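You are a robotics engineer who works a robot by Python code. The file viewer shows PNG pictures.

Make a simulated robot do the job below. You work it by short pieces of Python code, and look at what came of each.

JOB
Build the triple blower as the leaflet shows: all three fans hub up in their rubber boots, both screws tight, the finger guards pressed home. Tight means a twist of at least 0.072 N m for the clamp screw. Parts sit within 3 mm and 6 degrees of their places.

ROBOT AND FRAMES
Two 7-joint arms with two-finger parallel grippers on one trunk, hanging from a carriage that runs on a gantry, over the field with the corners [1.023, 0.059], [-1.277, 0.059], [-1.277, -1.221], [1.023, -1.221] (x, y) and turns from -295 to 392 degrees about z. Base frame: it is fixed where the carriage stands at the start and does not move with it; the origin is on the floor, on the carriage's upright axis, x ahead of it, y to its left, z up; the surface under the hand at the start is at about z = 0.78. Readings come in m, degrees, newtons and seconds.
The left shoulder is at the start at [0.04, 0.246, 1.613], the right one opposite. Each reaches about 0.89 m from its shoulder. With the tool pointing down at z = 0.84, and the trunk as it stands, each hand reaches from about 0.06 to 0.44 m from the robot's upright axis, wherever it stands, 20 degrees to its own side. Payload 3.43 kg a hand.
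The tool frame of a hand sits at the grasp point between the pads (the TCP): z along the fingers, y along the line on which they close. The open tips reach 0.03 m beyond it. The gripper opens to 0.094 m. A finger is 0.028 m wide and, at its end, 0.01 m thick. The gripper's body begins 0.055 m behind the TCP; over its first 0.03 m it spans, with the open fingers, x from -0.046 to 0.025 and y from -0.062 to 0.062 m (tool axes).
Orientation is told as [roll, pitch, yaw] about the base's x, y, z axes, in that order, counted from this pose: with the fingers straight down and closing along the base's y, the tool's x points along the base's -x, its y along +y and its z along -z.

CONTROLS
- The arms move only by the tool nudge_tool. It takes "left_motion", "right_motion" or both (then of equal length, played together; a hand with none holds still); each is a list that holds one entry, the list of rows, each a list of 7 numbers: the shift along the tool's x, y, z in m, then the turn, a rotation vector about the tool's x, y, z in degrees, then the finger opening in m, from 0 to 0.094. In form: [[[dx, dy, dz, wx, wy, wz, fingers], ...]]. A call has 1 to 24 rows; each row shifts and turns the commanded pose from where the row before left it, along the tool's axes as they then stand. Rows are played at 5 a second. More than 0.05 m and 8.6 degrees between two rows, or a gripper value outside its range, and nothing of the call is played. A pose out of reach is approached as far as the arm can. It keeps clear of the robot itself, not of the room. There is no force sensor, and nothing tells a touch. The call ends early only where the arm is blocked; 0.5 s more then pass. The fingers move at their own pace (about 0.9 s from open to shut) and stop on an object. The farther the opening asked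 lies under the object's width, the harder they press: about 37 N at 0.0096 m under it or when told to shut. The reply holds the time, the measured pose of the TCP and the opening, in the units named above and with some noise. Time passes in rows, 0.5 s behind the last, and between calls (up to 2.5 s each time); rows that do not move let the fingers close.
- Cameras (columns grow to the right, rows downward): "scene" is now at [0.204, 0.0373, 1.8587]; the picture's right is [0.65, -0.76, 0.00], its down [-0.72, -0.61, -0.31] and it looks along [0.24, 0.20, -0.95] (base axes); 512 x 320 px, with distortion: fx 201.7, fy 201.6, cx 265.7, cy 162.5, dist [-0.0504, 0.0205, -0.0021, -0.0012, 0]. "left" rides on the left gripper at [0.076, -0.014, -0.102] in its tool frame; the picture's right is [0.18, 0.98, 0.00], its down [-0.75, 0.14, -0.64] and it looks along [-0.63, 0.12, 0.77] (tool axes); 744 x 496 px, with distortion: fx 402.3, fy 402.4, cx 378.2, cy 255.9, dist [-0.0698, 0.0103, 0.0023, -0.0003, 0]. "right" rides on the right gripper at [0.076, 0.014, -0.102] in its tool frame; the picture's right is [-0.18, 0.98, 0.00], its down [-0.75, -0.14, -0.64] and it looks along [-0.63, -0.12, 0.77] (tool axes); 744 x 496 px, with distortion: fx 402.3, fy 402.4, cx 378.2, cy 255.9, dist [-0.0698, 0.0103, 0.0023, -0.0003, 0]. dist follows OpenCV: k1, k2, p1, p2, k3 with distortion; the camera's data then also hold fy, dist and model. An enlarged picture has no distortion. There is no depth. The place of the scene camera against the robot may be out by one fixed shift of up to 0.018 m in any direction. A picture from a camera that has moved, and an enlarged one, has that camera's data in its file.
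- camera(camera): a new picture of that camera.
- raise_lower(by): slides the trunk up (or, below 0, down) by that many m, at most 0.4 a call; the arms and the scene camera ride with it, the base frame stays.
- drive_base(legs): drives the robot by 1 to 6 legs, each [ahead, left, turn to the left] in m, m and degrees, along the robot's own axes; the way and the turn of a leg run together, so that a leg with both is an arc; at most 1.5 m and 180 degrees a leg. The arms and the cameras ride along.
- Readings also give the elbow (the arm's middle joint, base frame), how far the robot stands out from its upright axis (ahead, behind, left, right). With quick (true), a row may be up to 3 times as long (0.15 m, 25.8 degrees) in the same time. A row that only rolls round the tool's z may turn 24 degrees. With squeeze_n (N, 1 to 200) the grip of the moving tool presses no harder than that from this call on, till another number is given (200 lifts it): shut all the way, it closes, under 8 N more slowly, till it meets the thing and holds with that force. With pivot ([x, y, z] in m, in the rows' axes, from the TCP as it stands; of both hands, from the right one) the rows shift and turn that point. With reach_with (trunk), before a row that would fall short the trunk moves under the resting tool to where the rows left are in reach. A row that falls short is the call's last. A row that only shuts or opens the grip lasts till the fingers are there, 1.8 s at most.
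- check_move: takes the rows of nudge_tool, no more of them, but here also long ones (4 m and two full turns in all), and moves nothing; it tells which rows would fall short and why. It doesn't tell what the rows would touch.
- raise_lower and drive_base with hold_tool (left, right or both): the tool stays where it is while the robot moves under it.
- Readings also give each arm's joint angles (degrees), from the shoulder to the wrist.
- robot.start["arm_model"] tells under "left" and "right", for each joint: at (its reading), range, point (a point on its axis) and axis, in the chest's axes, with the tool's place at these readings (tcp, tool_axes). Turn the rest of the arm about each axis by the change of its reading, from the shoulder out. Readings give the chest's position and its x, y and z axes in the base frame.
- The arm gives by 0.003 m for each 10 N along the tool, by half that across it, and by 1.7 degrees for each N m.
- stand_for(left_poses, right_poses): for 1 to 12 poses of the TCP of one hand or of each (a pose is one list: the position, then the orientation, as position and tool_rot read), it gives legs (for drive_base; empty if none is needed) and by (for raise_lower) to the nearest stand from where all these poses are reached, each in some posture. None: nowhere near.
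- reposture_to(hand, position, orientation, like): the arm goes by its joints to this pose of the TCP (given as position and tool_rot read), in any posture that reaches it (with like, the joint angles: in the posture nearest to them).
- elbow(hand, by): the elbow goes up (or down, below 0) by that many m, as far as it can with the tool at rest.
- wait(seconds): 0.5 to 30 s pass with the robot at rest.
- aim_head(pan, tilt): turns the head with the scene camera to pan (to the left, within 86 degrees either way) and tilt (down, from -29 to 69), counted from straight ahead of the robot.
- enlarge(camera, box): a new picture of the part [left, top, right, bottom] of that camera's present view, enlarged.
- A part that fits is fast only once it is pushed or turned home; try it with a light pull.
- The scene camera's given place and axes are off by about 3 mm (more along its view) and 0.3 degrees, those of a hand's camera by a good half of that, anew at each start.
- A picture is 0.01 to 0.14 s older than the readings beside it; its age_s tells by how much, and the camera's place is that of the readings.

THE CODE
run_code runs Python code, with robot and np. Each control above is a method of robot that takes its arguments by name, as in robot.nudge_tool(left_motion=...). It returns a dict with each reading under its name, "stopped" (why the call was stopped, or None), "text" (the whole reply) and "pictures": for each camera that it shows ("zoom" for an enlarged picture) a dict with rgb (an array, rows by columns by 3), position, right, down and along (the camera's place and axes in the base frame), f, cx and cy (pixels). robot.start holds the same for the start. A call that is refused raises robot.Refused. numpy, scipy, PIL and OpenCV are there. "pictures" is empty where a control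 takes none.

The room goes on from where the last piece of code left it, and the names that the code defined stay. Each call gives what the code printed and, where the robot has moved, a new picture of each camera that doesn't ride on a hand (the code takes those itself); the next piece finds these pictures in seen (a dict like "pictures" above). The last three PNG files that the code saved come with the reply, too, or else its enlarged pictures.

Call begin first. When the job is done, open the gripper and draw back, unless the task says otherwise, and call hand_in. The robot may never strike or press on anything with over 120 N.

Request:
begin()

```text
The code runs in /workdir/runs/start0.
t: 0.0
left_position: [0.5257, 0.3509, 1.1341]
left_tool_rot: [0.0, 0.0, 0.0]
left_grip_width: 0.0941
left_joint angles: [17.9, 4.3, 9.4, 80.1, 7.8, -98.6, -18.0]
left_elbow: [0.174, 0.2761, 1.2998]
right_position: [0.4915, -0.0491, 1.0935]
right_tool_rot: [0.0, 0.0, 0.0]
right_grip_width: 0.0942
right_joint angles: [16.1, -6.8, -21.9, 75.0, -4.0, -92.4, 26.8]
right_elbow: [0.1609, -0.1942, 1.3003]
trunk travel left (down, up): [-0.766, 0.015]
robot x, y, heading: [0.0002, -0.0002, 0.2]
stands out: [0.575, 0.094, 0.413, 0.31]
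chest position: [0.0001, -0.0002, 1.6136]
chest axes: [[1.0, 0.0, 0.0], [0.0, 1.0, 0.0], [0.0, 0.0, 1.0]]
head pan, tilt: [40.2, 71.7]
at 0 s; pictures: scene
```

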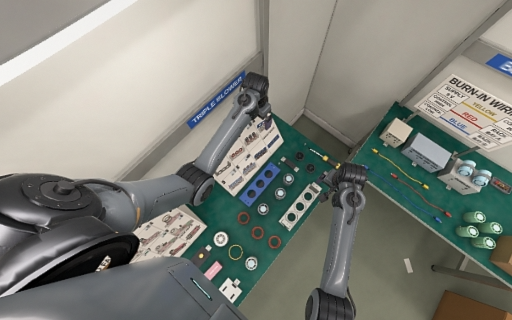

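```python
from PIL import Image
import json
print({k:v for k,v in robot.start.items() if k not in('pictures','text')})
def save(p,name):
    Image.fromarray(np.asarray(p['rgb']).astype('uint8')).save(name)
r=robot.enlarge(camera='scene',box=[200,100,340,240]); save(r['pictures']['zoom'],'z0.png')
print({k:v for k,v in r['pictures']['zoom'].items() if k!='rgb'}, r['pictures']['zoom']['rgb'].shape)
r=robot.camera(camera='left'); save(r['pictures']['left'],'l.png')
print({k:v for k,v in r['pictures']['left'].items() if k!='rgb'})
r=robot.camera(camera='right'); save(r['pictures']['right'],'r.png')
```

```text
{'stopped': None, 't': 0.0, 'left_position': [0.5257, 0.3509, 1.1341], 'left_tool_rot': [0.0, 0.0, 0.0], 'left_grip_width': 0.0941, 'left_joint angles': [17.9, 4.3, 9.4, 80.1, 7.8, -98.6, -18.0], 'left_elbow': [0.174, 0.2761, 1.2998], 'right_position': [0.4915, -0.0491, 1.0935], 'right_tool_rot': [0.0, 0.0, 0.0], 'right_grip_width': 0.0942, 'right_joint angles': [16.1, -6.8, -21.9, 75.0, -4.0, -92.4, 26.8], 'right_elbow': [0.1609, -0.1942, 1.3003], 'trunk travel left (down, up)': [-0.766, 0.015], 'robot x, y, heading': [0.0002, -0.0002, 0.2], 'stands out': [0.575, 0.094, 0.413, 0.31], 'chest position': [0.0001, -0.0002, 1.6136], 'chest axes': [[1.0, 0.0, 0.0], [0.0, 1.0, 0.0], [0.0, 0.0, 1.0]], 'head pan, tilt': [40.2, 71.7], 'arm_model': {'left': {'at': [17.92, 4.32, 9.41, 80.14, 7.83, -98.6, -18.02], 'range': [[-66.0, 170.0], [-23.0, 147.0], [-147.0, 147.0], [2.0, 144.0], [-84.0, 84.0], [-115.0, 115.0], [-172.0, 172.0]], 'point': [[0.04, 0.1732, 0.0], [0.04, 0.2462, 0.0], [0.0712, 0.2538, -0.0964], [0.1732, 0.2768, -0.3116], [0.4532, 0.3274, -0.3005], [0.5267, 0.3513, -0.2889], [0.5267, 0.3513, -0.3439]], 'axis': [[0.0, -1.0, 0.0], [0.9515, 0.0, 0.3077], [-0.3068, -0.0753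, 0.9488], [0.1785, -0.9837, -0.0204], [-0.1422, -0.0463, 0.9888], [0.3094, -0.9509, 0.0], [0.0, 0.0, 1.0]], 'slides': [False, False, False, False, False, False, False], 'tcp': [0.5267, 0.3513, -0.4789], 'tool_axes': [[-1.0, 0.0, 0.0], [0.0, 1.0, 0.0], [0.0, 0.0, -1.0]]}, 'right': {'at': [16.11, -6.85, -21.87, 74.96, -3.96, -92.43, 26.82], 'range': [[-66.0, 170.0], [-23.0, 147.0], [-147.0, 147.0], [2.0, 144.0], [-84.0, 84.0], [-115.0, 115.0], [-172.0, 172.0]], 'point': [[0.04, -0.1732, 0.0], [0.04, -0.2462, 0.0], [0.068, -0.2341, -0.0969], [0.1608, -0.1942, -0.3138], [0.4226, -0.0838, -0.333], [0.4923, -0.0486, -0.3297], [0.4923, -0.0486, -0.3847]], 'axis': [[0.0, -1.0, 0.0], [-0.9607, 0.0, -0.2775], [0.2755, 0.1192, -0.9539], [0.3885, -0.9214, -0.0029], [0.0379, 0.0191, -0.9991], [0.4512, -0.8924, 0.0], [0.0, 0.0, -1.0]], 'slides': [False, False, False, False, False, False, False], 'tcp': [0.4923, -0.0486, -0.5197], 'tool_axes': [[-1.0, 0.0, 0.0], [0.0, 1.0, 0.0], [0.0, 0.0, -1.0]]}}}
{'position': array([0.204 , 0.0373, 1.8587]), 'right': array([ 0.6461, -0.7633,  0.    ]), 'down': array([-0.7245, -0.6132, -0.3148]), 'along': array([ 0.2403,  0.2034, -0.9492]), 'f': 454.6, 'cx': 245.7, 'cy': 142.1, 'age_s': 0.028} (320, 512, 3)
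{'position': array([0.4498, 0.3376, 1.2382]), 'right': array([-1.835e-01,  9.830e-01, -4.000e-04]), 'down': array([0.7536, 0.141 , 0.642 ]), 'along': array([ 0.6312,  0.1175, -0.7667]), 'f': 402.3, 'cx': 378.2, 'cy': 255.9, 'fy': 402.4, 'dist': array([-0.0698,  0.0103,  0.0023, -0.0003,  0.    ]), 'model': 'radial', 'age_s': 0.051}
at 0 s; pictures: z0.png, l.png, r.png
```

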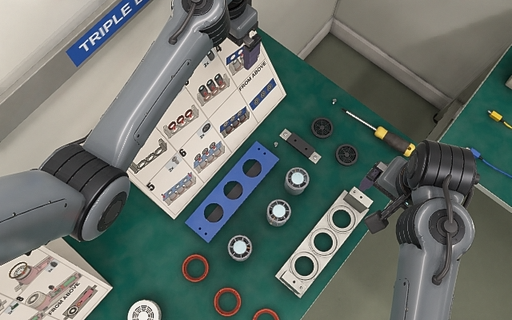

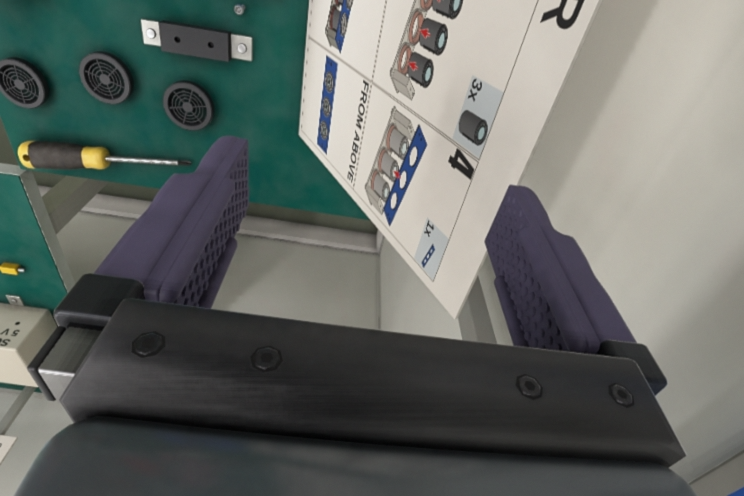

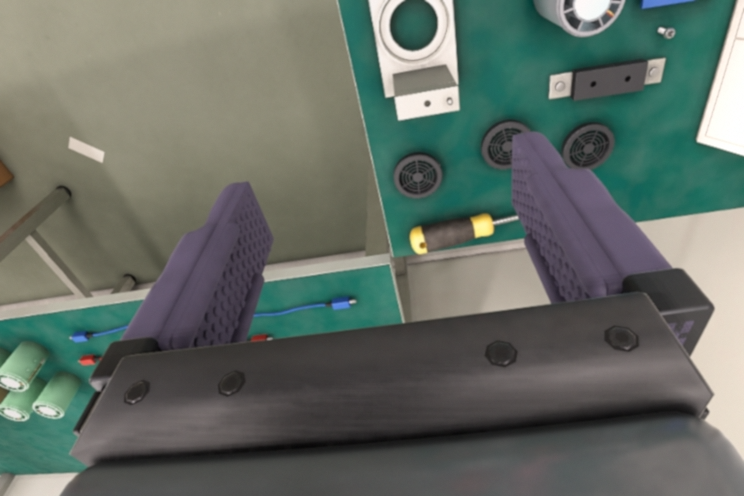

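```python
r=robot.enlarge(camera='scene',box=[205,110,295,200]); save(r['pictures']['zoom'],'z0.png')
r=robot.enlarge(camera='scene',box=[230,140,345,255]); save(r['pictures']['zoom'],'z1.png')
r=robot.enlarge(camera='scene',box=[120,190,290,320]); save(r['pictures']['zoom'],'z2.png')
```

```text
at 0 s; pictures: z0.png, z1.png, z2.png
```

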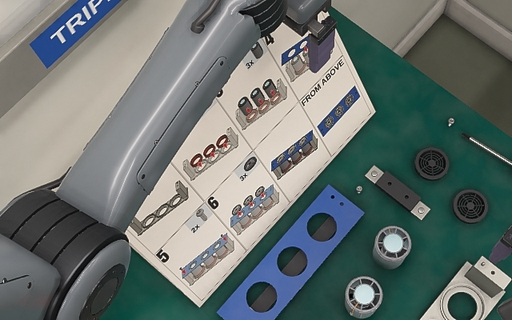

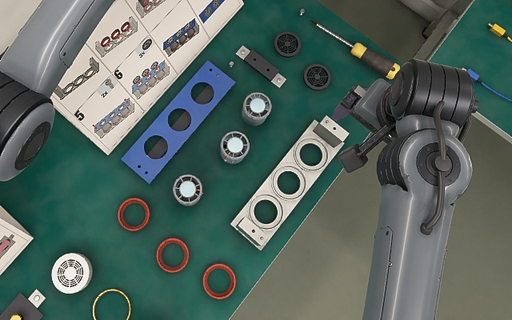

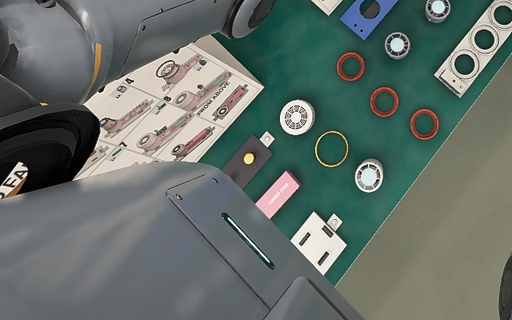

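```python
import cv2
from scipy.spatial.transform import Rotation as Rot
def ray(p,u,v):
    if 'dist' in p:
        K=np.array([[p['f'],0,p['cx']],[0,p.get('fy',p['f']),p['cy']],[0,0,1.]])
        x,y=cv2.undistortPointsIter(np.array([[[u,v]]],float),K,np.array(p['dist'],float),None,None,(3,50,1e-9))[0,0]
    else:
        x=(u-p['cx'])/p['f']; y=(v-p['cy'])/p.get('fy',p['f'])
    d=np.array(p['right'])*x+np.array(p['down'])*y+np.array(p['along'])
    return np.array(p['position'],float),d/np.linalg.norm(d)
def px2w(p,u,v,z):
    o,d=ray(p,u,v); return o+d*(z-o[2])/d[2]
def w2px(p,P):
    P=np.atleast_2d(np.array(P,float))-np.array(p['position'])
    c=np.stack([P@np.array(p['right']),P@np.array(p['down']),P@np.array(p['along'])],1)
    K=np.array([[p['f'],0,p['cx']],[0,p.get('fy',p['f']),p['cy']],[0,0,1.]])
    d=np.array(p.get('dist',np.zeros(5)),float)
    return cv2.projectPoints(c,np.zeros(3),np.zeros(3),K,d)[0][:,0]
def tri(obs):
    A=np.zeros((3,3));b=np.zeros(3);rs=[]
    for p,u,v in obs:
        o,d=ray(p,u,v);M=np.eye(3)-np.outer(d,d);A+=M;b+=M@o;rs.append((M,o))
    X=np.linalg.solve(A,b)
    return X,[round(float(np.linalg.norm(M@(X-o))),4) for M,o in rs]
np.set_printoptions(precision=4,suppress=True,linewidth=150)
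s=robot.start['pictures']['scene']
for n,(u,v) in dict(base=(303,205),blue=(261,184),fan1=(289,179),fan2=(281,193),fan3=(264,209),ring1=(244,218),ring2=(257,232),ring3=(274,242),sd=(328,160),leafL=(238,197),leafR=(283,141),corner=(272,112),edge1=(240,300),edge2=(330,190),g1=(300,156),othertable=(394,102),ot2=(351,163)).items():
    print(n,px2w(s,u,v,0.78))
```

```text
base [ 0.4236 -0.0356  0.78  ]
blue [0.3663 0.2082 0.78  ]
fan1 [0.4868 0.109  0.78  ]
fan2 [0.3983 0.0939 0.78  ]
fan3 [0.2748 0.1088 0.78  ]
ring1 [0.1726 0.1581 0.78  ]
ring2 [0.1638 0.0611 0.78  ]
ring3 [ 0.1825 -0.0357  0.78  ]
sd [0.7174 0.0074 0.78  ]
leafL [0.233  0.2558 0.78  ]
leafR [0.6435 0.2768 0.78  ]
corner [0.7523 0.4505 0.78  ]
edge1 [-0.1189 -0.0791  0.78  ]
edge2 [ 0.5823 -0.0999  0.78  ]
g1 [0.6333 0.1443 0.78  ]
othertable [ 1.3189 -0.0963  0.78  ]
ot2 [ 0.7878 -0.104   0.78  ]
at 0 s; pictures: none, as the robot has not moved
```

```python
def show(r):
    for k,v in r.items():
        if k not in('pictures','text','arm_model'): print(k,v)
r=robot.nudge_tool(left_motion=[[[0,0,-0.04,0,0,0,0.094]]*2],right_motion=[[[0,0,-0.04,0,0,0,0.094]]*2])
r=robot.drive_base(legs=[[0,-0.5,0],[0,0,89.8],[0,-0.42,0]])
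show(r)
r=robot.aim_head(pan=0,tilt=55)
```

```text
stopped None
t 10.8
left_position [0.0529, 0.0311, 1.166]
left_tool_rot [0.0, 0.0, 91.3]
left_grip_width 0.0941
left_joint angles [21.1, 10.6, -4.8, 80.2, 47.5, -105.8, -45.7]
left_elbow [0.106, -0.3046, 1.3142]
right_position [0.4545, 0.0074, 1.1322]
right_tool_rot [0.0, -0.1, 91.3]
right_grip_width 0.0942
right_joint angles [16.0, -7.1, -21.4, 81.1, -4.0, -98.6, 26.5]
right_elbow [0.6036, -0.3225, 1.298]
trunk travel left (down, up) [-0.767, 0.014]
robot x, y, heading [0.42, -0.488, 91.0]
stands out [0.58, 0.094, 0.413, 0.31]
chest position [0.4147, -0.4866, 1.6135]
chest axes [[-0.0221, 0.9998, 0.0], [-0.9998, -0.0221, 0.0], [0.0, 0.0, 1.0]]
head pan, tilt [40.2, 71.7]
at 12 s; pictures: scene
```

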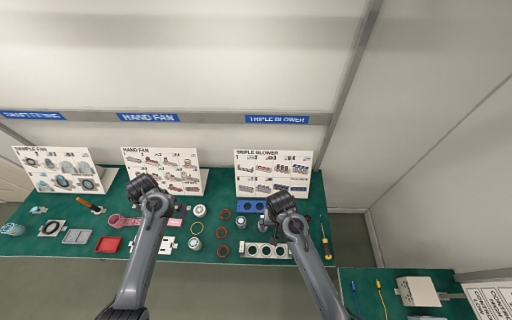

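```python
r=robot.enlarge(camera='scene',box=[228,145,318,202]); save(r['pictures']['zoom'],'z0.png')
r=robot.camera(camera='right'); save(r['pictures']['right'],'r.png')
```

```text
at 12 s; pictures: z0.png, r.png
```

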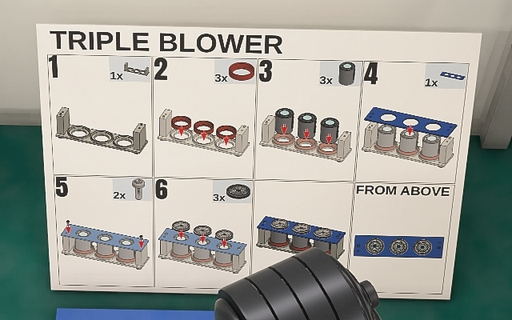

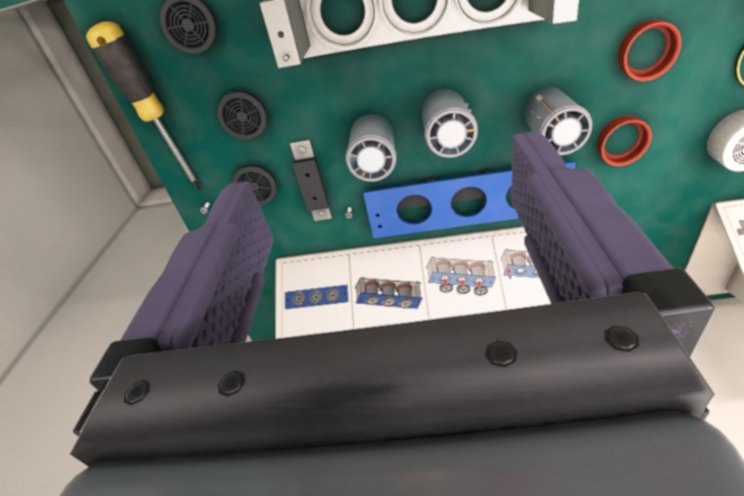

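```python
R0=np.diag([-1.,1,-1])
def rpy2R(rpy): return Rot.from_euler('xyz',rpy,degrees=True).as_matrix()@R0
def R2rpy(R): return Rot.from_matrix(R@R0).as_euler('xyz',degrees=True)
S={}
G={'left':0.094,'right':0.094}
def upd(r):
    for k,v in r.items():
        if k not in('pictures',): S[k]=v
    return r
upd(robot.wait(seconds=0.5))
def pose(h): return np.array(S[h+'_position'],float), rpy2R(S[h+'_tool_rot'])
def mkrows(p0,Ra,p1,Rb,g,step=0.04,astep=8.0,nmin=1):
    rv=Rot.from_matrix(Ra.T@Rb).as_rotvec()
    n=max(nmin,int(np.ceil(np.linalg.norm(p1-p0)/step)),int(np.ceil(np.degrees(np.linalg.norm(rv))/astep)))
    rows=[];R=Ra.copy();dR=Rot.from_rotvec(rv/n).as_matrix()
    for i in range(n):
        rows.append([float(x) for x in list(R.T@((p1-p0)/n))+list(np.degrees(rv/n))+[g]]);R=R@dR
    return rows
def play(h,rows,**kw):
    for i in range(0,len(rows),24):
        r=upd(robot.nudge_tool(**{h+'_motion':[rows[i:i+24]]},**kw))
        if r['stopped']:
            print('STOPPED',r['stopped']);break
    return r
def st(h):
    print(h,np.array(S[h+'_position']),S[h+'_tool_rot'],'w',S[h+'_grip_width'],'q',S[h+'_joint angles'],'t',S['t'])
def goto(h,p=None,rpy=None,g=None,step=0.04,astep=8.0,q=False,**kw):
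    p0,Ra=pose(h)
    p1=p0 if p is None else np.array(p,float)
    Rb=Ra if rpy is None else (rpy if np.shape(rpy)==(3,3) else rpy2R(rpy))
    if g is not None: G[h]=g
    r=play(h,mkrows(p0,Ra,p1,Rb,G[h],step,astep),**kw)
    if not q: st(h)
    return r
def chk(h,p,rpy):
    p0,Ra=pose(h)
    Rb=rpy if np.shape(rpy)==(3,3) else rpy2R(rpy)
    rows=mkrows(p0,Ra,np.array(p,float),Rb,G[h],0.1,20)
    r=robot.check_move(**{h+'_motion':[rows]}); print(r['text'])
def cam(c,name=None):
    r=robot.camera(camera=c); upd(r); p=r['pictures'][c]
    if name: save(p,name)
    return p
def zoom(c,box,name=None):
    r=robot.enlarge(camera=c,box=[int(b) for b in box]); upd(r); p=r['pictures']['zoom']
    if name: save(p,name)
    return p
s=seen['scene']
print({k:v for k,v in s.items() if k!='rgb'})
for n,(u,v) in dict(bl=(236,197),br=(308,198)).items(): print(n,px2w(s,u,v,0.78))
rp=r['pictures']['right']
print(tri([(s,308,198),(rp,276,258)]))
s0=robot.start['pictures']['scene']
print(tri([(s,313,150.5),(s0,272,112)]))
zoom('scene',[234,153,276,179],'z0.png');zoom('scene',[271,153,313,179],'z1.png');zoom('scene',[234,174,276,200],'z2.png')
```

```text
{'position': array([ 0.4102, -0.2439,  1.8794]), 'right': array([0.9997, 0.0239, 0.    ]), 'down': array([ 0.0196, -0.8194, -0.5728]), 'along': array([-0.0137,  0.5727, -0.8197]), 'f': 201.7, 'cx': 265.7, 'cy': 162.5, 'fy': 201.6, 'dist': array([-0.0504,  0.0205, -0.0021, -0.0012,  0.    ]), 'model': 'radial', 'age_s': 0.056}
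bl [0.2211 0.2692 0.78  ]
br [0.6496 0.2724 0.78  ]
(array([0.6407, 0.2592, 0.8119]), [0.0026, 0.0026])
(array([0.5969, 0.3295, 1.1353]), [0.0248, 0.0248])
at 13 s; pictures: scene, z0.png, z1.png, z2.png
```

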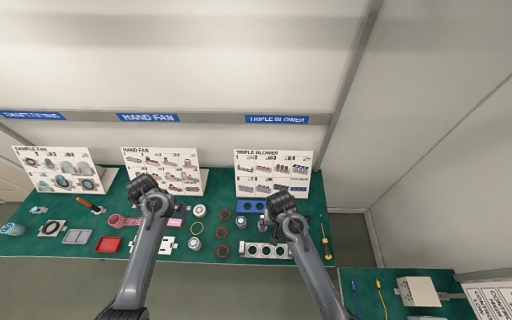

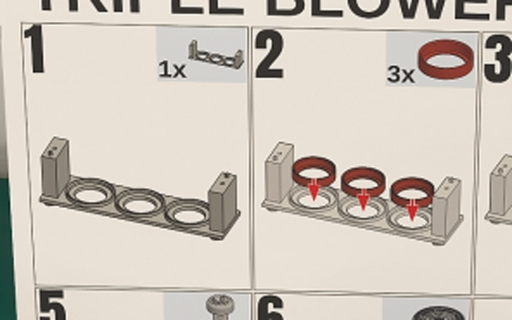

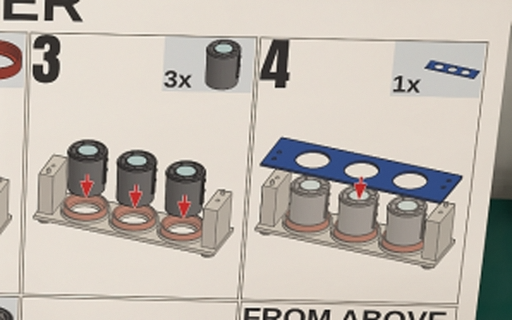

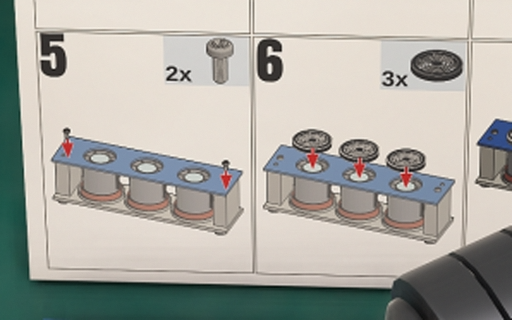

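```python
P={}
goto('right',[0.60,0.08,1.0],[0,0,90]); P['a']=cam('right','a.png')
goto('right',[0.42,0.08,1.0],[0,0,90]); P['b']=cam('right','b.png')
goto('right',[0.42,-0.06,1.0],[0,0,90]); P['c']=cam('right','c.png')
```

```text
right [0.5995 0.0798 0.999 ] [0.2, 0.3, 90.4] w 0.0942 q [29.2, -0.9, -6.4, 42.5, -8.1, -71.7, 14.7] t 14.5
right [0.4429 0.0786 1.0032] [0.2, -0.3, 89.8] w 0.0942 q [45.2, -15.9, -14.2, 11.3, 1.5, -58.4, 21.4] t 15.9
right [ 0.4164 -0.0588  0.9999] [-0.3, 0.0, 89.7] w 0.0942 q [14.4, -3.4, -32.6, 64.4, -21.9, -77.6, 55.3] t 17.5
at 18 s; pictures: scene, a.png, b.png, c.png
```

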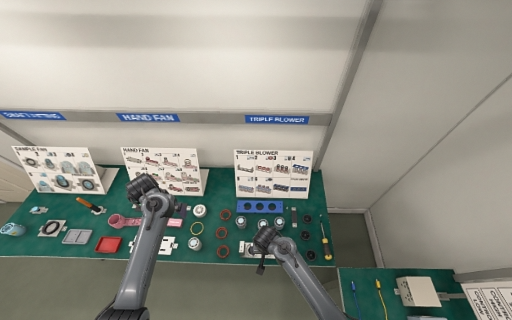

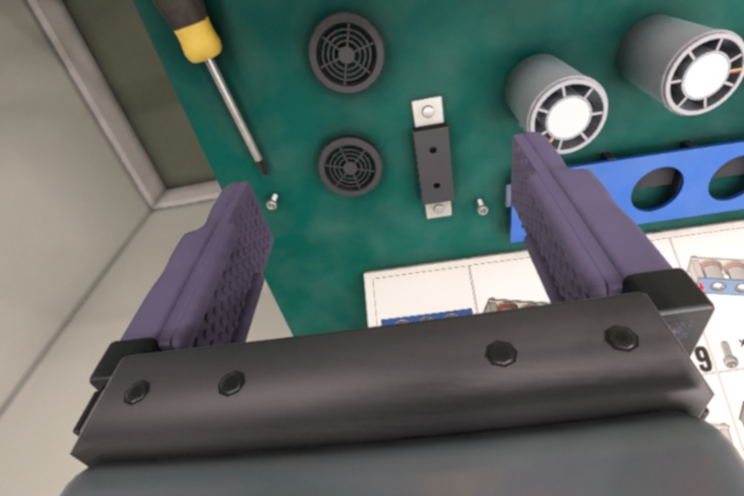

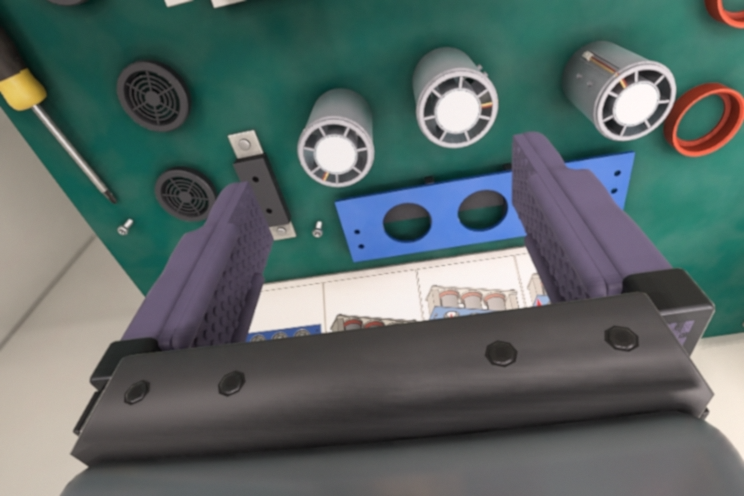

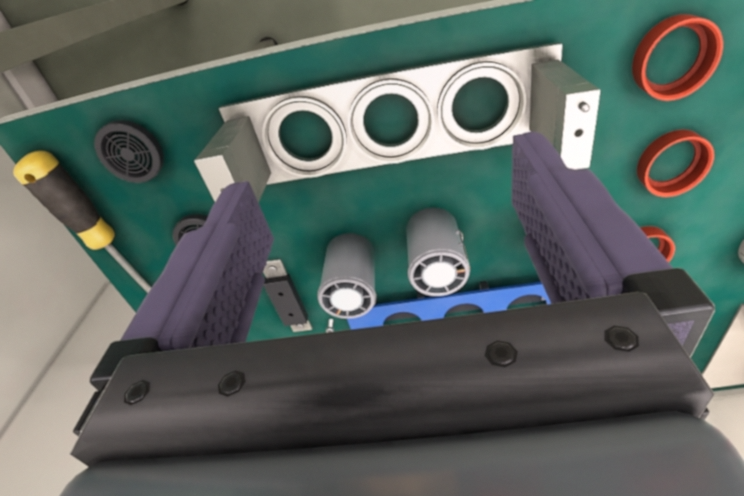

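```python
r=upd(robot.raise_lower(by=-0.18,hold_tool='both')); print(r['stopped'])
r=upd(robot.drive_base(legs=[[0.08,0,-1.0]],hold_tool='both')); show(r)
goto('right',[0.62,0.14,0.90],[0,0,90]); P['d']=cam('right','a.png')
```

```text
None
stopped None
t 18.6
left_position [0.0523, 0.0312, 1.1661]
left_tool_rot [0.0, 0.0, 91.3]
left_grip_width 0.0941
left_joint angles [21.1, 10.4, -4.7, 80.1, 47.5, -105.6, -45.8]
left_elbow [0.1063, -0.3014, 1.3145]
right_position [0.4163, -0.0584, 1.0001]
right_tool_rot [-0.3, 0.0, 89.7]
right_grip_width 0.0942
right_joint angles [14.4, -3.5, -32.5, 64.3, -21.9, -77.6, 55.3]
right_elbow [0.6206, -0.3294, 1.2952]
trunk travel left (down, up) [-0.768, 0.013]
robot x, y, heading [0.4204, -0.488, 91.0]
stands out [0.58, 0.094, 0.413, 0.31]
chest position [0.4161, -0.4867, 1.6139]
chest axes [[-0.0221, 0.9998, 0.0], [-0.9998, -0.0221, 0.0], [0.0, 0.0, 1.0]]
head pan, tilt [0.1, 55.0]
cut short leg 1
right [0.537  0.0571 0.9439] [0.0, -0.1, 89.7] w 0.0942 q [41.0, -7.5, -13.2, 10.4, -4.9, -51.6, 20.2] t 20.2
at 20 s; pictures: scene, a.png
```

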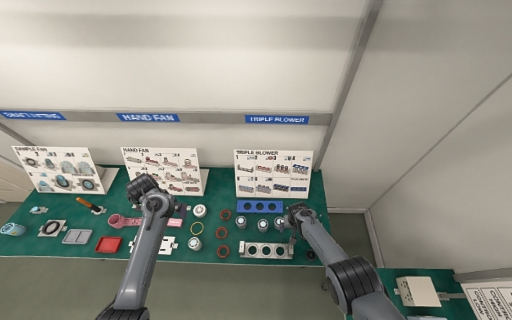

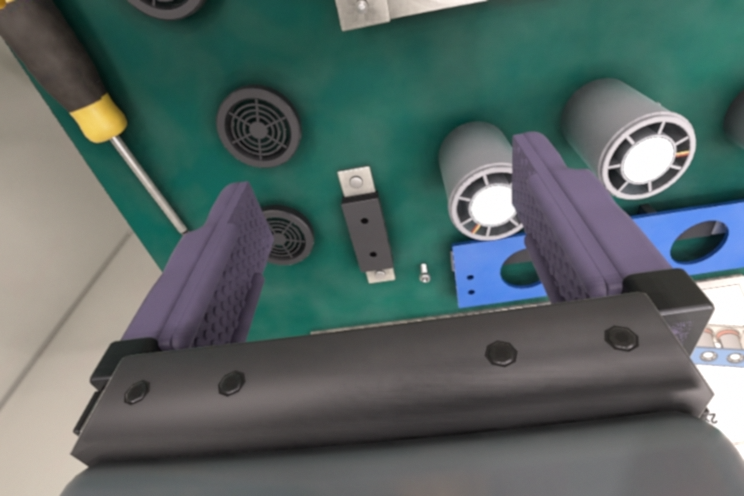

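```python
print(r['text'])
goto('right',[0.56,0.0,1.15],[0,0,90])
r=upd(robot.raise_lower(by=-0.17)); print(r['text'])
r=upd(robot.drive_base(legs=[[0.08,0,-1.0]])); print(r['text'])
```

```text
t: 18.6
left_position: [0.0523, 0.0312, 1.1661]
left_tool_rot: [0.0, 0.0, 91.3]
left_grip_width: 0.0941
left_joint angles: [21.1, 10.4, -4.7, 80.1, 47.5, -105.6, -45.8]
left_elbow: [0.1063, -0.3014, 1.3145]
right_position: [0.4163, -0.0584, 1.0001]
right_tool_rot: [-0.3, 0.0, 89.7]
right_grip_width: 0.0942
right_joint angles: [14.4, -3.5, -32.5, 64.3, -21.9, -77.6, 55.3]
right_elbow: [0.6206, -0.3294, 1.2952]
trunk travel left (down, up): [-0.768, 0.013]
robot x, y, heading: [0.4204, -0.488, 91.0]
stands out: [0.58, 0.094, 0.413, 0.31]
chest position: [0.4161, -0.4867, 1.6139]
chest axes: [[-0.0221, 0.9998, 0.0], [-0.9998, -0.0221, 0.0], [0.0, 0.0, 1.0]]
head pan, tilt: [0.1, 55.0]
cut short: leg 1
right [0.5624 0.0008 1.1492] [-0.1, 0.0, 90.2] w 0.0942 q [10.7, -6.2, -2.6, 91.5, -24.3, -103.8, 28.5] t 22.2
t: 24.9
left_position: [0.0534, 0.0314, 0.9971]
left_tool_rot: [0.0, 0.0, 91.2]
left_grip_width: 0.0941
left_joint angles: [21.0, 10.4, -4.7, 80.2, 47.2, -105.6, -45.5]
left_elbow: [0.1074, -0.3039, 1.145]
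right_position: [0.5624, 0.0, 0.9784]
right_tool_rot: [-0.1, 0.1, 90.2]
right_grip_width: 0.0942
right_joint angles: [10.8, -5.9, -3.2, 91.4, -22.7, -103.8, 27.5]
right_elbow: [0.6209, -0.3466, 1.1196]
trunk travel left (down, up): [-0.598, 0.183]
robot x, y, heading: [0.4204, -0.4879, 91.0]
stands out: [0.58, 0.094, 0.413, 0.309]
chest position: [0.4148, -0.4865, 1.4443]
chest axes: [[-0.0221, 0.9998, 0.0], [-0.9998, -0.0221, -0.0001], [-0.0001, 0.0, 1.0]]
head pan, tilt: [0.1, 55.0]
t: 26.2
left_position: [0.0606, 0.1167, 0.997]
left_tool_rot: [0.1, 0.1, 90.3]
left_grip_width: 0.0941
left_joint angles: [21.0, 10.4, -4.6, 80.2, 47.2, -105.6, -45.6]
left_elbow: [0.1066, -0.2213, 1.1445]
right_position: [0.5698, 0.0785, 0.9791]
right_tool_rot: [-0.1, 0.2, 89.3]
right_grip_width: 0.0942
right_joint angles: [10.8, -5.9, -3.3, 91.3, -22.7, -103.7, 27.5]
right_elbow: [0.6239, -0.274, 1.119]
trunk travel left (down, up): [-0.598, 0.183]
robot x, y, heading: [0.4097, -0.4048, 90.3]
stands out: [0.58, 0.094, 0.413, 0.309]
chest position: [0.4144, -0.4072, 1.4449]
chest axes: [[-0.0056, 1.0, 0.0003], [-1.0, -0.0056, 0.0], [0.0, -0.0003, 1.0]]
head pan, tilt: [0.1, 55.0]
at 26 s; pictures: scene
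```

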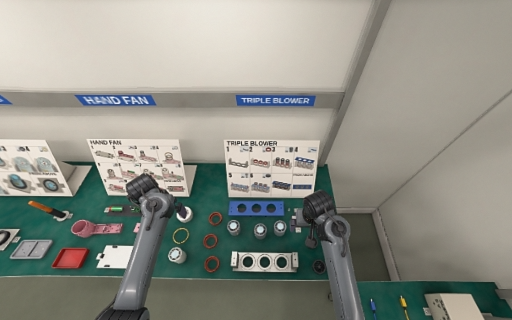

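```python
zoom('scene',[268,168,318,199],'z0.png');zoom('scene',[222,195,306,247],'z1.png');zoom('scene',[196,226,304,280],'z2.png')
```

```text
at 26 s; pictures: z0.png, z1.png, z2.png
```

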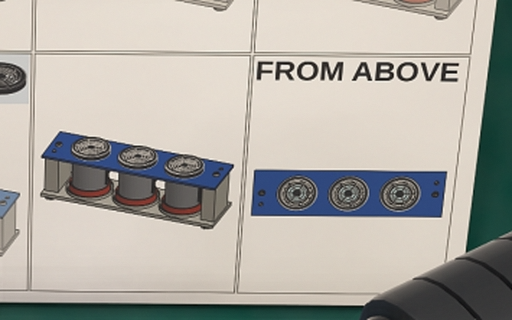

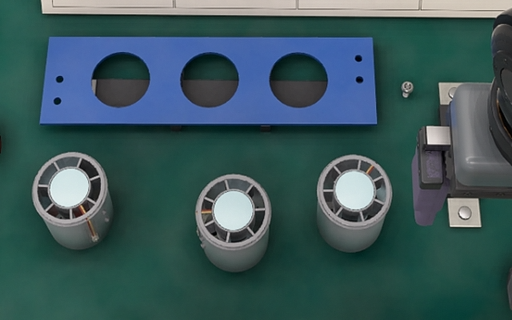

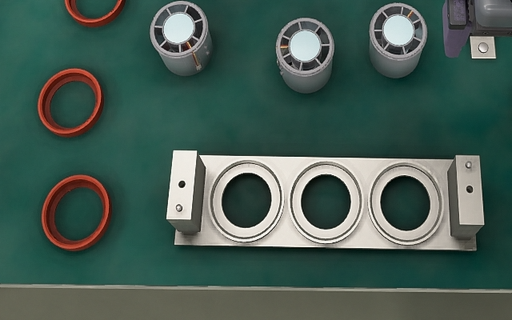

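```python
goto('right',[0.62,0.16,0.90],[0,0,90]); P['d']=cam('right','a.png')
```

```text
right [0.6193 0.1582 0.9006] [-0.1, 0.1, 89.9] w 0.0942 q [25.5, 0.7, -3.0, 59.6, -20.5, -84.9, 23.5] t 27.5
at 27 s; pictures: scene, a.png
```

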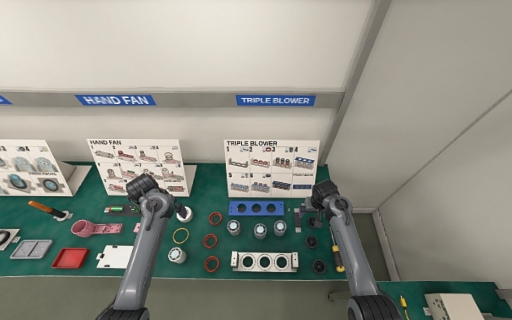

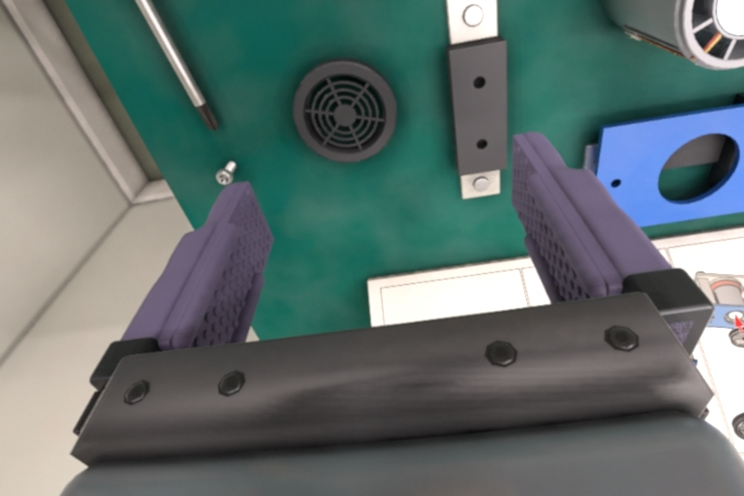

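```python
P['ds']=zoom('right',[160,100,284,190],'z0.png');P['dg']=zoom('right',[260,50,440,170],'z1.png');zoom('right',[430,0,744,210],'z2.png')
```

```text
at 27 s; pictures: z0.png, z1.png, z2.png
```

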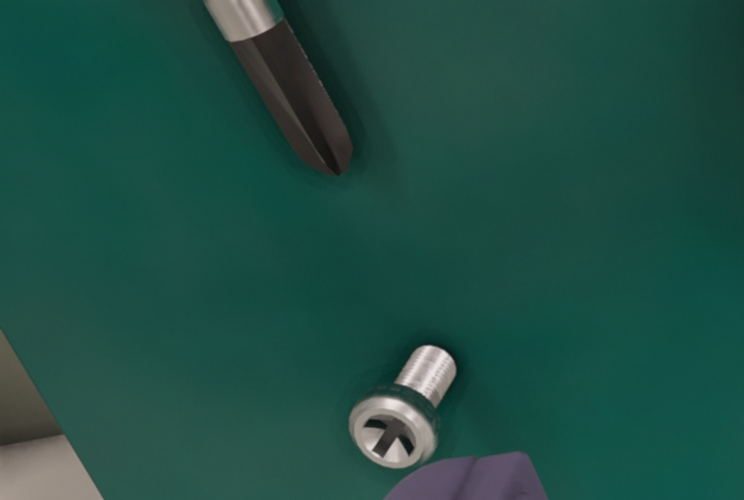

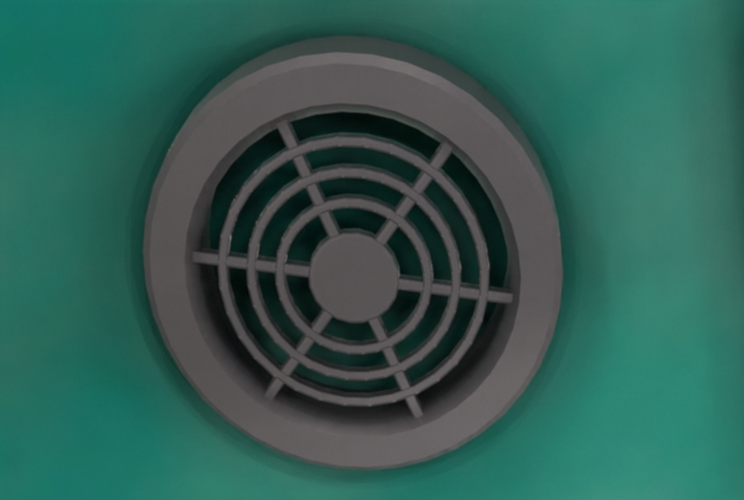

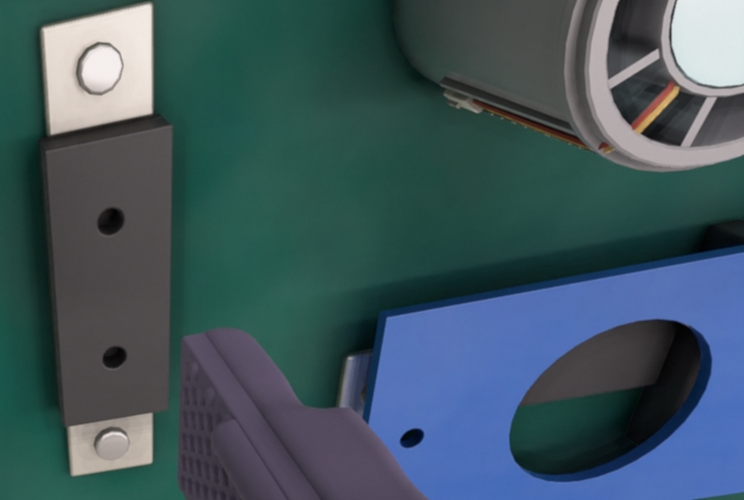

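```python
for i in range(6):
    r=robot.camera(camera='right'); p=r['pictures']['right']
    print([k for k in r.keys()] if i==0 else '', r.get('right_position'), r.get('right_tool_rot'),p['position'],p['along'],p['right'])
for i in range(6):
    r=upd(robot.wait(seconds=0.5)); print(r['right_position'], r['right_tool_rot'],r['right_joint angles'])
    p=robot.camera(camera='right')['pictures']['right'];print('   ',p['position'],p['along'],p['right'])
```

```text
['stopped', 'text', 'taken', 'pictures'] None None [0.6053 0.0822 1.0019] [ 0.1229  0.6279 -0.7685] [-0.9819  0.1895 -0.0021]
 None None [0.6053 0.0822 1.0019] [ 0.1229  0.6279 -0.7685] [-0.9819  0.1895 -0.0021]
 None None [0.6053 0.0822 1.0019] [ 0.1229  0.6279 -0.7685] [-0.9819  0.1895 -0.0021]
 None None [0.6053 0.0822 1.0019] [ 0.1229  0.6279 -0.7685] [-0.9819  0.1895 -0.0021]
 None None [0.6053 0.0822 1.0019] [ 0.1229  0.6279 -0.7685] [-0.9819  0.1895 -0.0021]
 None None [0.6053 0.0822 1.0019] [ 0.1229  0.6279 -0.7685] [-0.9819  0.1895 -0.0021]
[0.6193, 0.1583, 0.9009] [-0.2, -0.2, 89.8] [25.4, 0.7, -3.1, 59.9, -20.5, -84.8, 23.5]
    [0.6047 0.0831 1.0021] [ 0.1229  0.6306 -0.7663] [-0.9821  0.1885 -0.0024]
[0.6194, 0.1585, 0.901] [-0.2, -0.2, 89.8] [25.4, 0.7, -3.1, 59.9, -20.5, -84.8, 23.5]
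    [0.6048 0.0833 1.0023] [ 0.123   0.6308 -0.7661] [-0.982   0.1885 -0.0025]
[0.6194, 0.1585, 0.901] [-0.2, -0.2, 89.8] [25.4, 0.7, -3.1, 59.9, -20.5, -84.8, 23.5]
    [0.6048 0.0832 1.0023] [ 0.123   0.6308 -0.7661] [-0.982   0.1885 -0.0024]
[0.6194, 0.1584, 0.901] [-0.2, -0.2, 89.8] [25.4, 0.7, -3.1, 59.9, -20.5, -84.8, 23.5]
    [0.6047 0.0832 1.0023] [ 0.1229  0.6308 -0.7662] [-0.9821  0.1885 -0.0024]
[0.6194, 0.1584, 0.901] [-0.2, -0.2, 89.8] [25.4, 0.7, -3.1, 59.9, -20.5, -84.8, 23.5]
    [0.6047 0.0832 1.0023] [ 0.1229  0.6307 -0.7662] [-0.9821  0.1885 -0.0024]
[0.6194, 0.1584, 0.901] [-0.2, -0.2, 89.8] [25.4, 0.7, -3.1, 59.9, -20.5, -84.8, 23.5]
    [0.6047 0.0832 1.0022] [ 0.1229  0.6308 -0.7662] [-0.9821  0.1885 -0.0024]
at 31 s; pictures: scene
```

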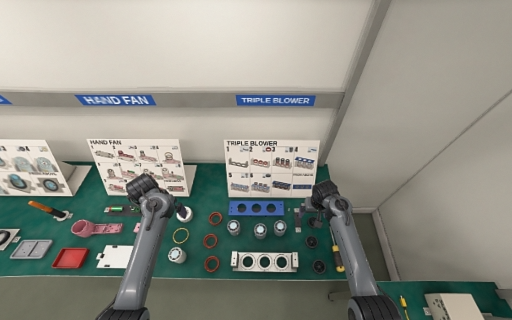

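```python
def settle(t=0.5): return upd(robot.wait(seconds=t))
def look(h,name=None):
    settle(); p=cam(h,name); p['tcp']=pose(h)[0]; p['R']=pose(h)[1]; return p
goto('right',[0.60,0.10,0.98],[0,0,90])
goto('right',[0.53,-0.01,0.98],[0,0,90]); P['e']=look('right','a.png')
goto('right',[0.33,-0.01,0.98],[0,0,90]); P['f']=look('right','b.png')
goto('right',[0.20,0.08,0.95],[0,0,90]); P['g']=look('right','c.png')
```

```text
right [0.6012 0.0999 0.9775] [-0.1, 0.2, 90.4] w 0.0942 q [14.2, -4.9, 1.0, 87.4, -23.7, -102.7, 23.5] t 31.7
right [ 0.5325 -0.0087  0.9839] [0.4, 0.1, 89.8] w 0.0942 q [-2.7, -6.1, -10.6, 106.8, -22.5, -106.4, 32.6] t 33.0
right [ 0.3463 -0.0098  0.9775] [0.0, 0.1, 89.8] w 0.0942 q [11.2, -9.0, -41.2, 87.6, 3.5, -102.0, 39.1] t 35.8
right [ 0.3463 -0.0097  0.9776] [0.0, 0.1, 89.8] w 0.0942 q [11.1, -9.0, -41.1, 87.7, 3.5, -102.0, 39.1] t 36.5
at 37 s; pictures: scene, a.png, b.png, c.png
```

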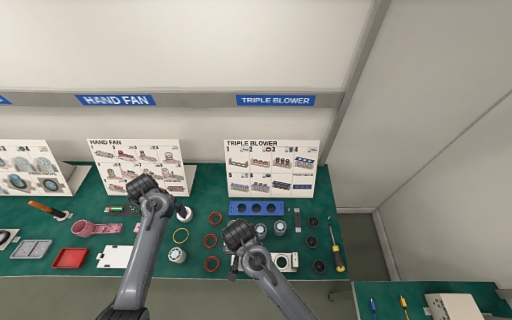

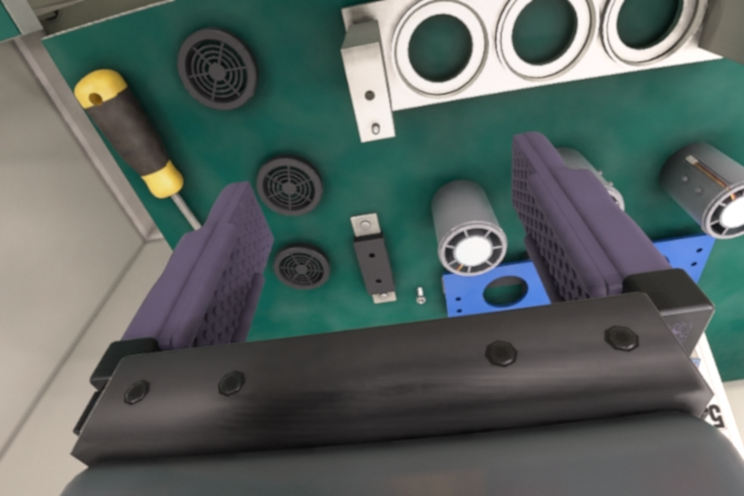

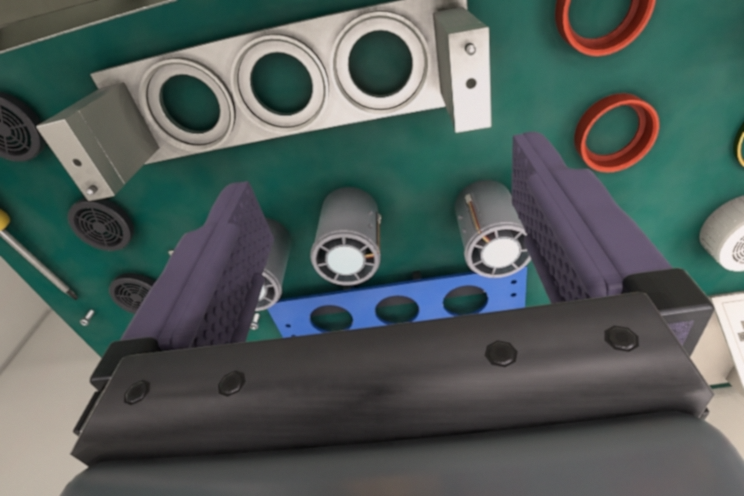

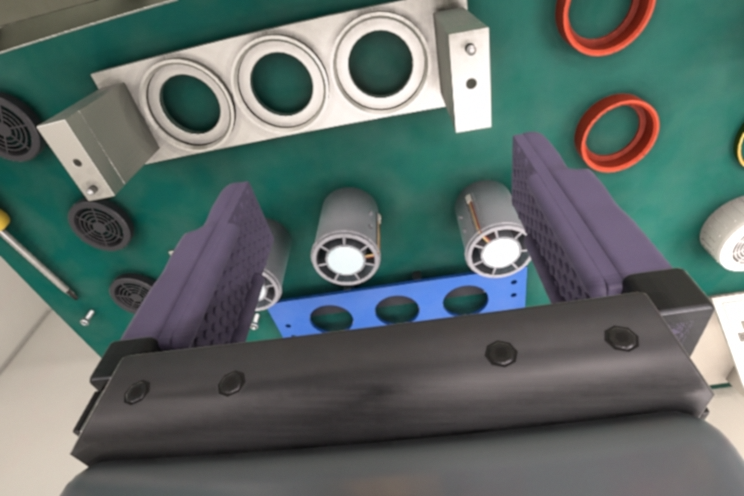

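```python
chk('right',[0.20,0.08,0.95],[0,0,90])
print(S['text'])
print('postR hole',tri([(P['e'],369.5,95.5),(P['f'],77,162.5)]))
print('postR pin',tri([(P['e'],376,128),(P['f'],91,191)]))
print('postL hole',tri([(P['c'],578.5,133),(P['f'],471.5,83.5)]))
print('blk',tri([(P['e'],371.5,255.5),(P['d'],479.5,82.5),(P['a'],432.5,150)]),tri([(P['e'],378,281),(P['d'],482,144),(P['a'],436.5,185)]))
print('screw2',tri([(P['b'],122,231),(P['d'],224,178),(P['a'],271,205)]))
print('screw1',tri([(P['b'],318,233),(P['e'],421,300),(P['a'],482,210)]))
print('fan1',tri([(P['b'],336,154),(P['e'],472,250),(P['a'],567,117)]))
print('guard',tri([(P['d'],345,116),(P['e'],302,268),(P['a'],350,167)]))
```

```text
right hand would fall short: row 1, 2 (row 1: the arm would meet the robot's body; short by 0.086 m and 0.0 degrees; no clear posture reaches the last pose from here; it does with the tool turned by [21.0, 21.0, 0.0] degrees about the base axes; with reach_with the robot looks for a place from which the rows are in reach)
taken
postR hole (array([ 0.5329, -0.0162,  0.8652]), [0.0006, 0.0006])
postR pin (array([0.5326, 0.0014, 0.8693]), [0.001, 0.001])
postL hole (array([ 0.2976, -0.0155,  0.867 ]), [0.0001, 0.0001])
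blk (array([0.5666, 0.1502, 0.7948]), [0.0006, 0.0006, 0.0005]) (array([0.5667, 0.1834, 0.795 ]), [0.0006, 0.0007, 0.0007])
screw2 (array([0.7131, 0.1758, 0.7985]), [0.0026, 0.0013, 0.0015])
screw1 (array([0.5274, 0.219 , 0.7946]), [0.0018, 0.0008, 0.0023])
fan1 (array([0.4795, 0.1195, 0.8448]), [0.0018, 0.0007, 0.002])
guard (array([0.637 , 0.1551, 0.7918]), [0.0009, 0.0006, 0.001])
at 37 s; pictures: scene
```

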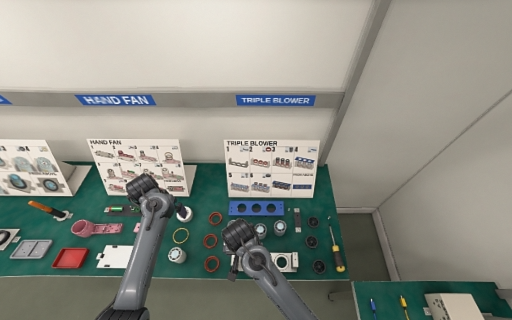

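```python
import pickle
HP={'pR':np.array([0.5329,-0.0162,0.8655]),'pL':np.array([0.2976,-0.0155,0.8665]),'b1':np.array([0.5666,0.1502,0.7948]),'b2':np.array([0.5667,0.1834,0.795])}
occR=np.array([(60,496),(75,450),(90,375),(120,335),(180,232),(205,218),(225,178),(255,178),(280,240),(262,335),(545,298),(508,220),(508,128),(548,128),(572,162),(597,166),(675,262),(720,300),(715,410),(744,440),(744,496)],np.int32)
def visible(h,uv,m=8):
    u,v=uv
    if h=='left': u=756-u
    return 15<uv[0]<729 and 12<v<480 and cv2.pointPolygonTest(occR,(float(u),float(v)),True)<-m
def zoomat(c,p,X,w=124,name=None):
    u,v=w2px(p,X)[0]; W,H=(512,320) if c=='scene' else (744,496)
    hh=w*H/W
    l=min(max(u-w/2,0),W-w);t=min(max(v-hh/2,0),H-hh)
    return zoom(c,[round(l),round(t),round(l)+round(w),round(t)+round(hh)],name)
def blob(z,X,rad=0.0022,search=0.005):
    u,v=w2px(z,X)[0]; dist=np.linalg.norm(X-z['position']); s=z['f']/dist
    g=cv2.GaussianBlur(cv2.cvtColor(np.asarray(z['rgb']).astype('uint8'),cv2.COLOR_RGB2GRAY),(0,0),1.2).astype(float)
    yy,xx=np.mgrid[:g.shape[0],:g.shape[1]]
    m=(xx-u)**2+(yy-v)**2<(search*s)**2
    if m.sum()<20: return None
    gs=cv2.GaussianBlur(g,(0,0),rad*s*0.4)
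    i=np.argmin(np.where(m,gs,999)); cy,cx=np.unravel_index(i,g.shape)
    rr=np.hypot(xx-cx,yy-cy)
    bg=np.median(g[(rr>1.7*rad*s)&(rr<2.3*rad*s)]); fg=np.percentile(g[rr<rad*s],60)
    b=((g<(bg+fg)/2)&(rr<2.2*rad*s)).astype('uint8')
    n,lab=cv2.connectedComponents(b)
    if lab[cy,cx]==0: return None
    cs,_=cv2.findContours((lab==lab[cy,cx]).astype('uint8'),cv2.RETR_EXTERNAL,cv2.CHAIN_APPROX_NONE)
    c=max(cs,key=len)
    if len(c)<10: return None
    e=cv2.fitEllipse(c)
    return e,s
def crop(z,u,v,n=60,e=None):
    im=np.asarray(z['rgb']).astype('uint8').copy()
    if e is not None: cv2.ellipse(im,e,(255,0,0),1)
    im=cv2.copyMakeBorder(im,n,n,n,n,cv2.BORDER_CONSTANT)
    u=int(np.clip(u,0,z['rgb'].shape[1]-1));v=int(np.clip(v,0,z['rgb'].shape[0]-1))
    return im[v:v+2*n,u:u+2*n]
def montage(ims,cols,name):
    ims=list(ims)
    while len(ims)%cols: ims.append(np.zeros_like(ims[0]))
    Image.fromarray(np.vstack([np.hstack(ims[i:i+cols]) for i in range(0,len(ims),cols)])).save(name)
OBS={'right':[],'left':[]}
def collect(h,pts):
    settle(1.0);p=look(h);out=[]
    for k,X in pts.items():
        if (X-p['position'])@p['along']<0.03 or not visible(h,w2px(p,X)[0]): continue
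        z=zoomat(h,p,X); b=blob(z,X)
        if b is None: continue
        e,s=b
        o=dict(k=k,z={a:c for a,c in z.items() if a!='rgb'},uv=e[0],dia=max(e[1])/s,im=crop(z,*e[0],e=e),tcp=p['tcp'],R=p['R'])
        cv2.putText(o['im'],f"{len(OBS[h])} {k}",(2,12),0,0.45,(255,255,0),1)
        OBS[h].append(o)
goto('right',[0.53,-0.01,0.98],[0,0,90]);collect('right',HP)
for p_,rpy in [([0.533,-0.02,0.93],[0,0,90]),([0.533,-0.02,0.94],[0,0,45]),([0.533,-0.02,0.94],[0,0,0]),([0.56,0.07,0.95],[0,0,-45]),([0.56,0.14,0.92],[0,0,0]),([0.57,0.16,0.92],[0,0,90]),([0.57,0.15,0.93],[0,0,150]),([0.533,-0.01,0.94],[0,0,135]),([0.533,-0.01,0.94],[0,0,180]),([0.533,0.0,0.95],[0,0,215])]:
    goto('right',p_,rpy);collect('right',HP)
montage([o['im'] for o in OBS['right']],8,'m.png')
```

```text
right [ 0.5311 -0.0141  0.9801] [-0.1, 0.0, 90.4] w 0.0942 q [-2.1, 0.9, -19.7, 107.5, 0.1, -105.3, 19.6] t 38.5
right [ 0.5328 -0.0188  0.9307] [-0.3, 0.1, 89.8] w 0.0942 q [-3.7, 1.7, -20.3, 101.6, 0.5, -97.7, 20.4] t 40.7
right [ 0.5333 -0.0193  0.9392] [0.3, -0.4, 44.7] w 0.0942 q [-2.2, 4.6, -26.6, 102.7, 19.7, -98.8, 53.0] t 43.8
right [ 0.5331 -0.0194  0.9413] [-0.3, 0.1, -0.2] w 0.0942 q [1.0, 7.0, -32.8, 101.2, 38.0, -100.9, 85.8] t 46.8
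right [0.5607 0.0679 0.9499] [0.0, 0.5, -45.1] w 0.0942 q [14.2, 2.0, -27.6, 85.1, 52.4, -100.6, 110.1] t 49.9
right [0.5594 0.1411 0.9197] [0.1, 0.0, 0.1] w 0.0942 q [22.5, -6.1, -13.3, 65.9, 26.2, -89.0, 78.6] t 53.1
right [0.5716 0.1611 0.9223] [0.1, -0.1, 89.8] w 0.0942 q [25.7, -2.6, -6.7, 62.5, -16.9, -88.1, 24.5] t 57.4
right [0.569  0.1486 0.9297] [-0.3, -0.1, 150.2] w 0.0942 q [28.0, -0.4, -4.8, 60.9, -49.5, -87.8, -6.0] t 60.8
right [ 0.5342 -0.0086  0.9414] [0.2, 0.0, 134.9] w 0.0942 q [-2.6, -4.2, -10.1, 100.4, -26.9, -99.8, -8.0] t 64.3
right [ 0.5327 -0.0102  0.9388] [0.1, 0.0, -179.7] w 0.0942 q [-1.7, -7.5, -4.6, 98.6, -44.9, -100.8, -41.0] t 67.5
right [ 0.5308 -0.0007  0.9478] [0.1, 0.0, -145.0] w 0.0942 q [1.2, -11.8, 1.0, 96.6, -57.7, -104.0, -68.5] t 70.4
at 72 s; pictures: scene, m.png
```

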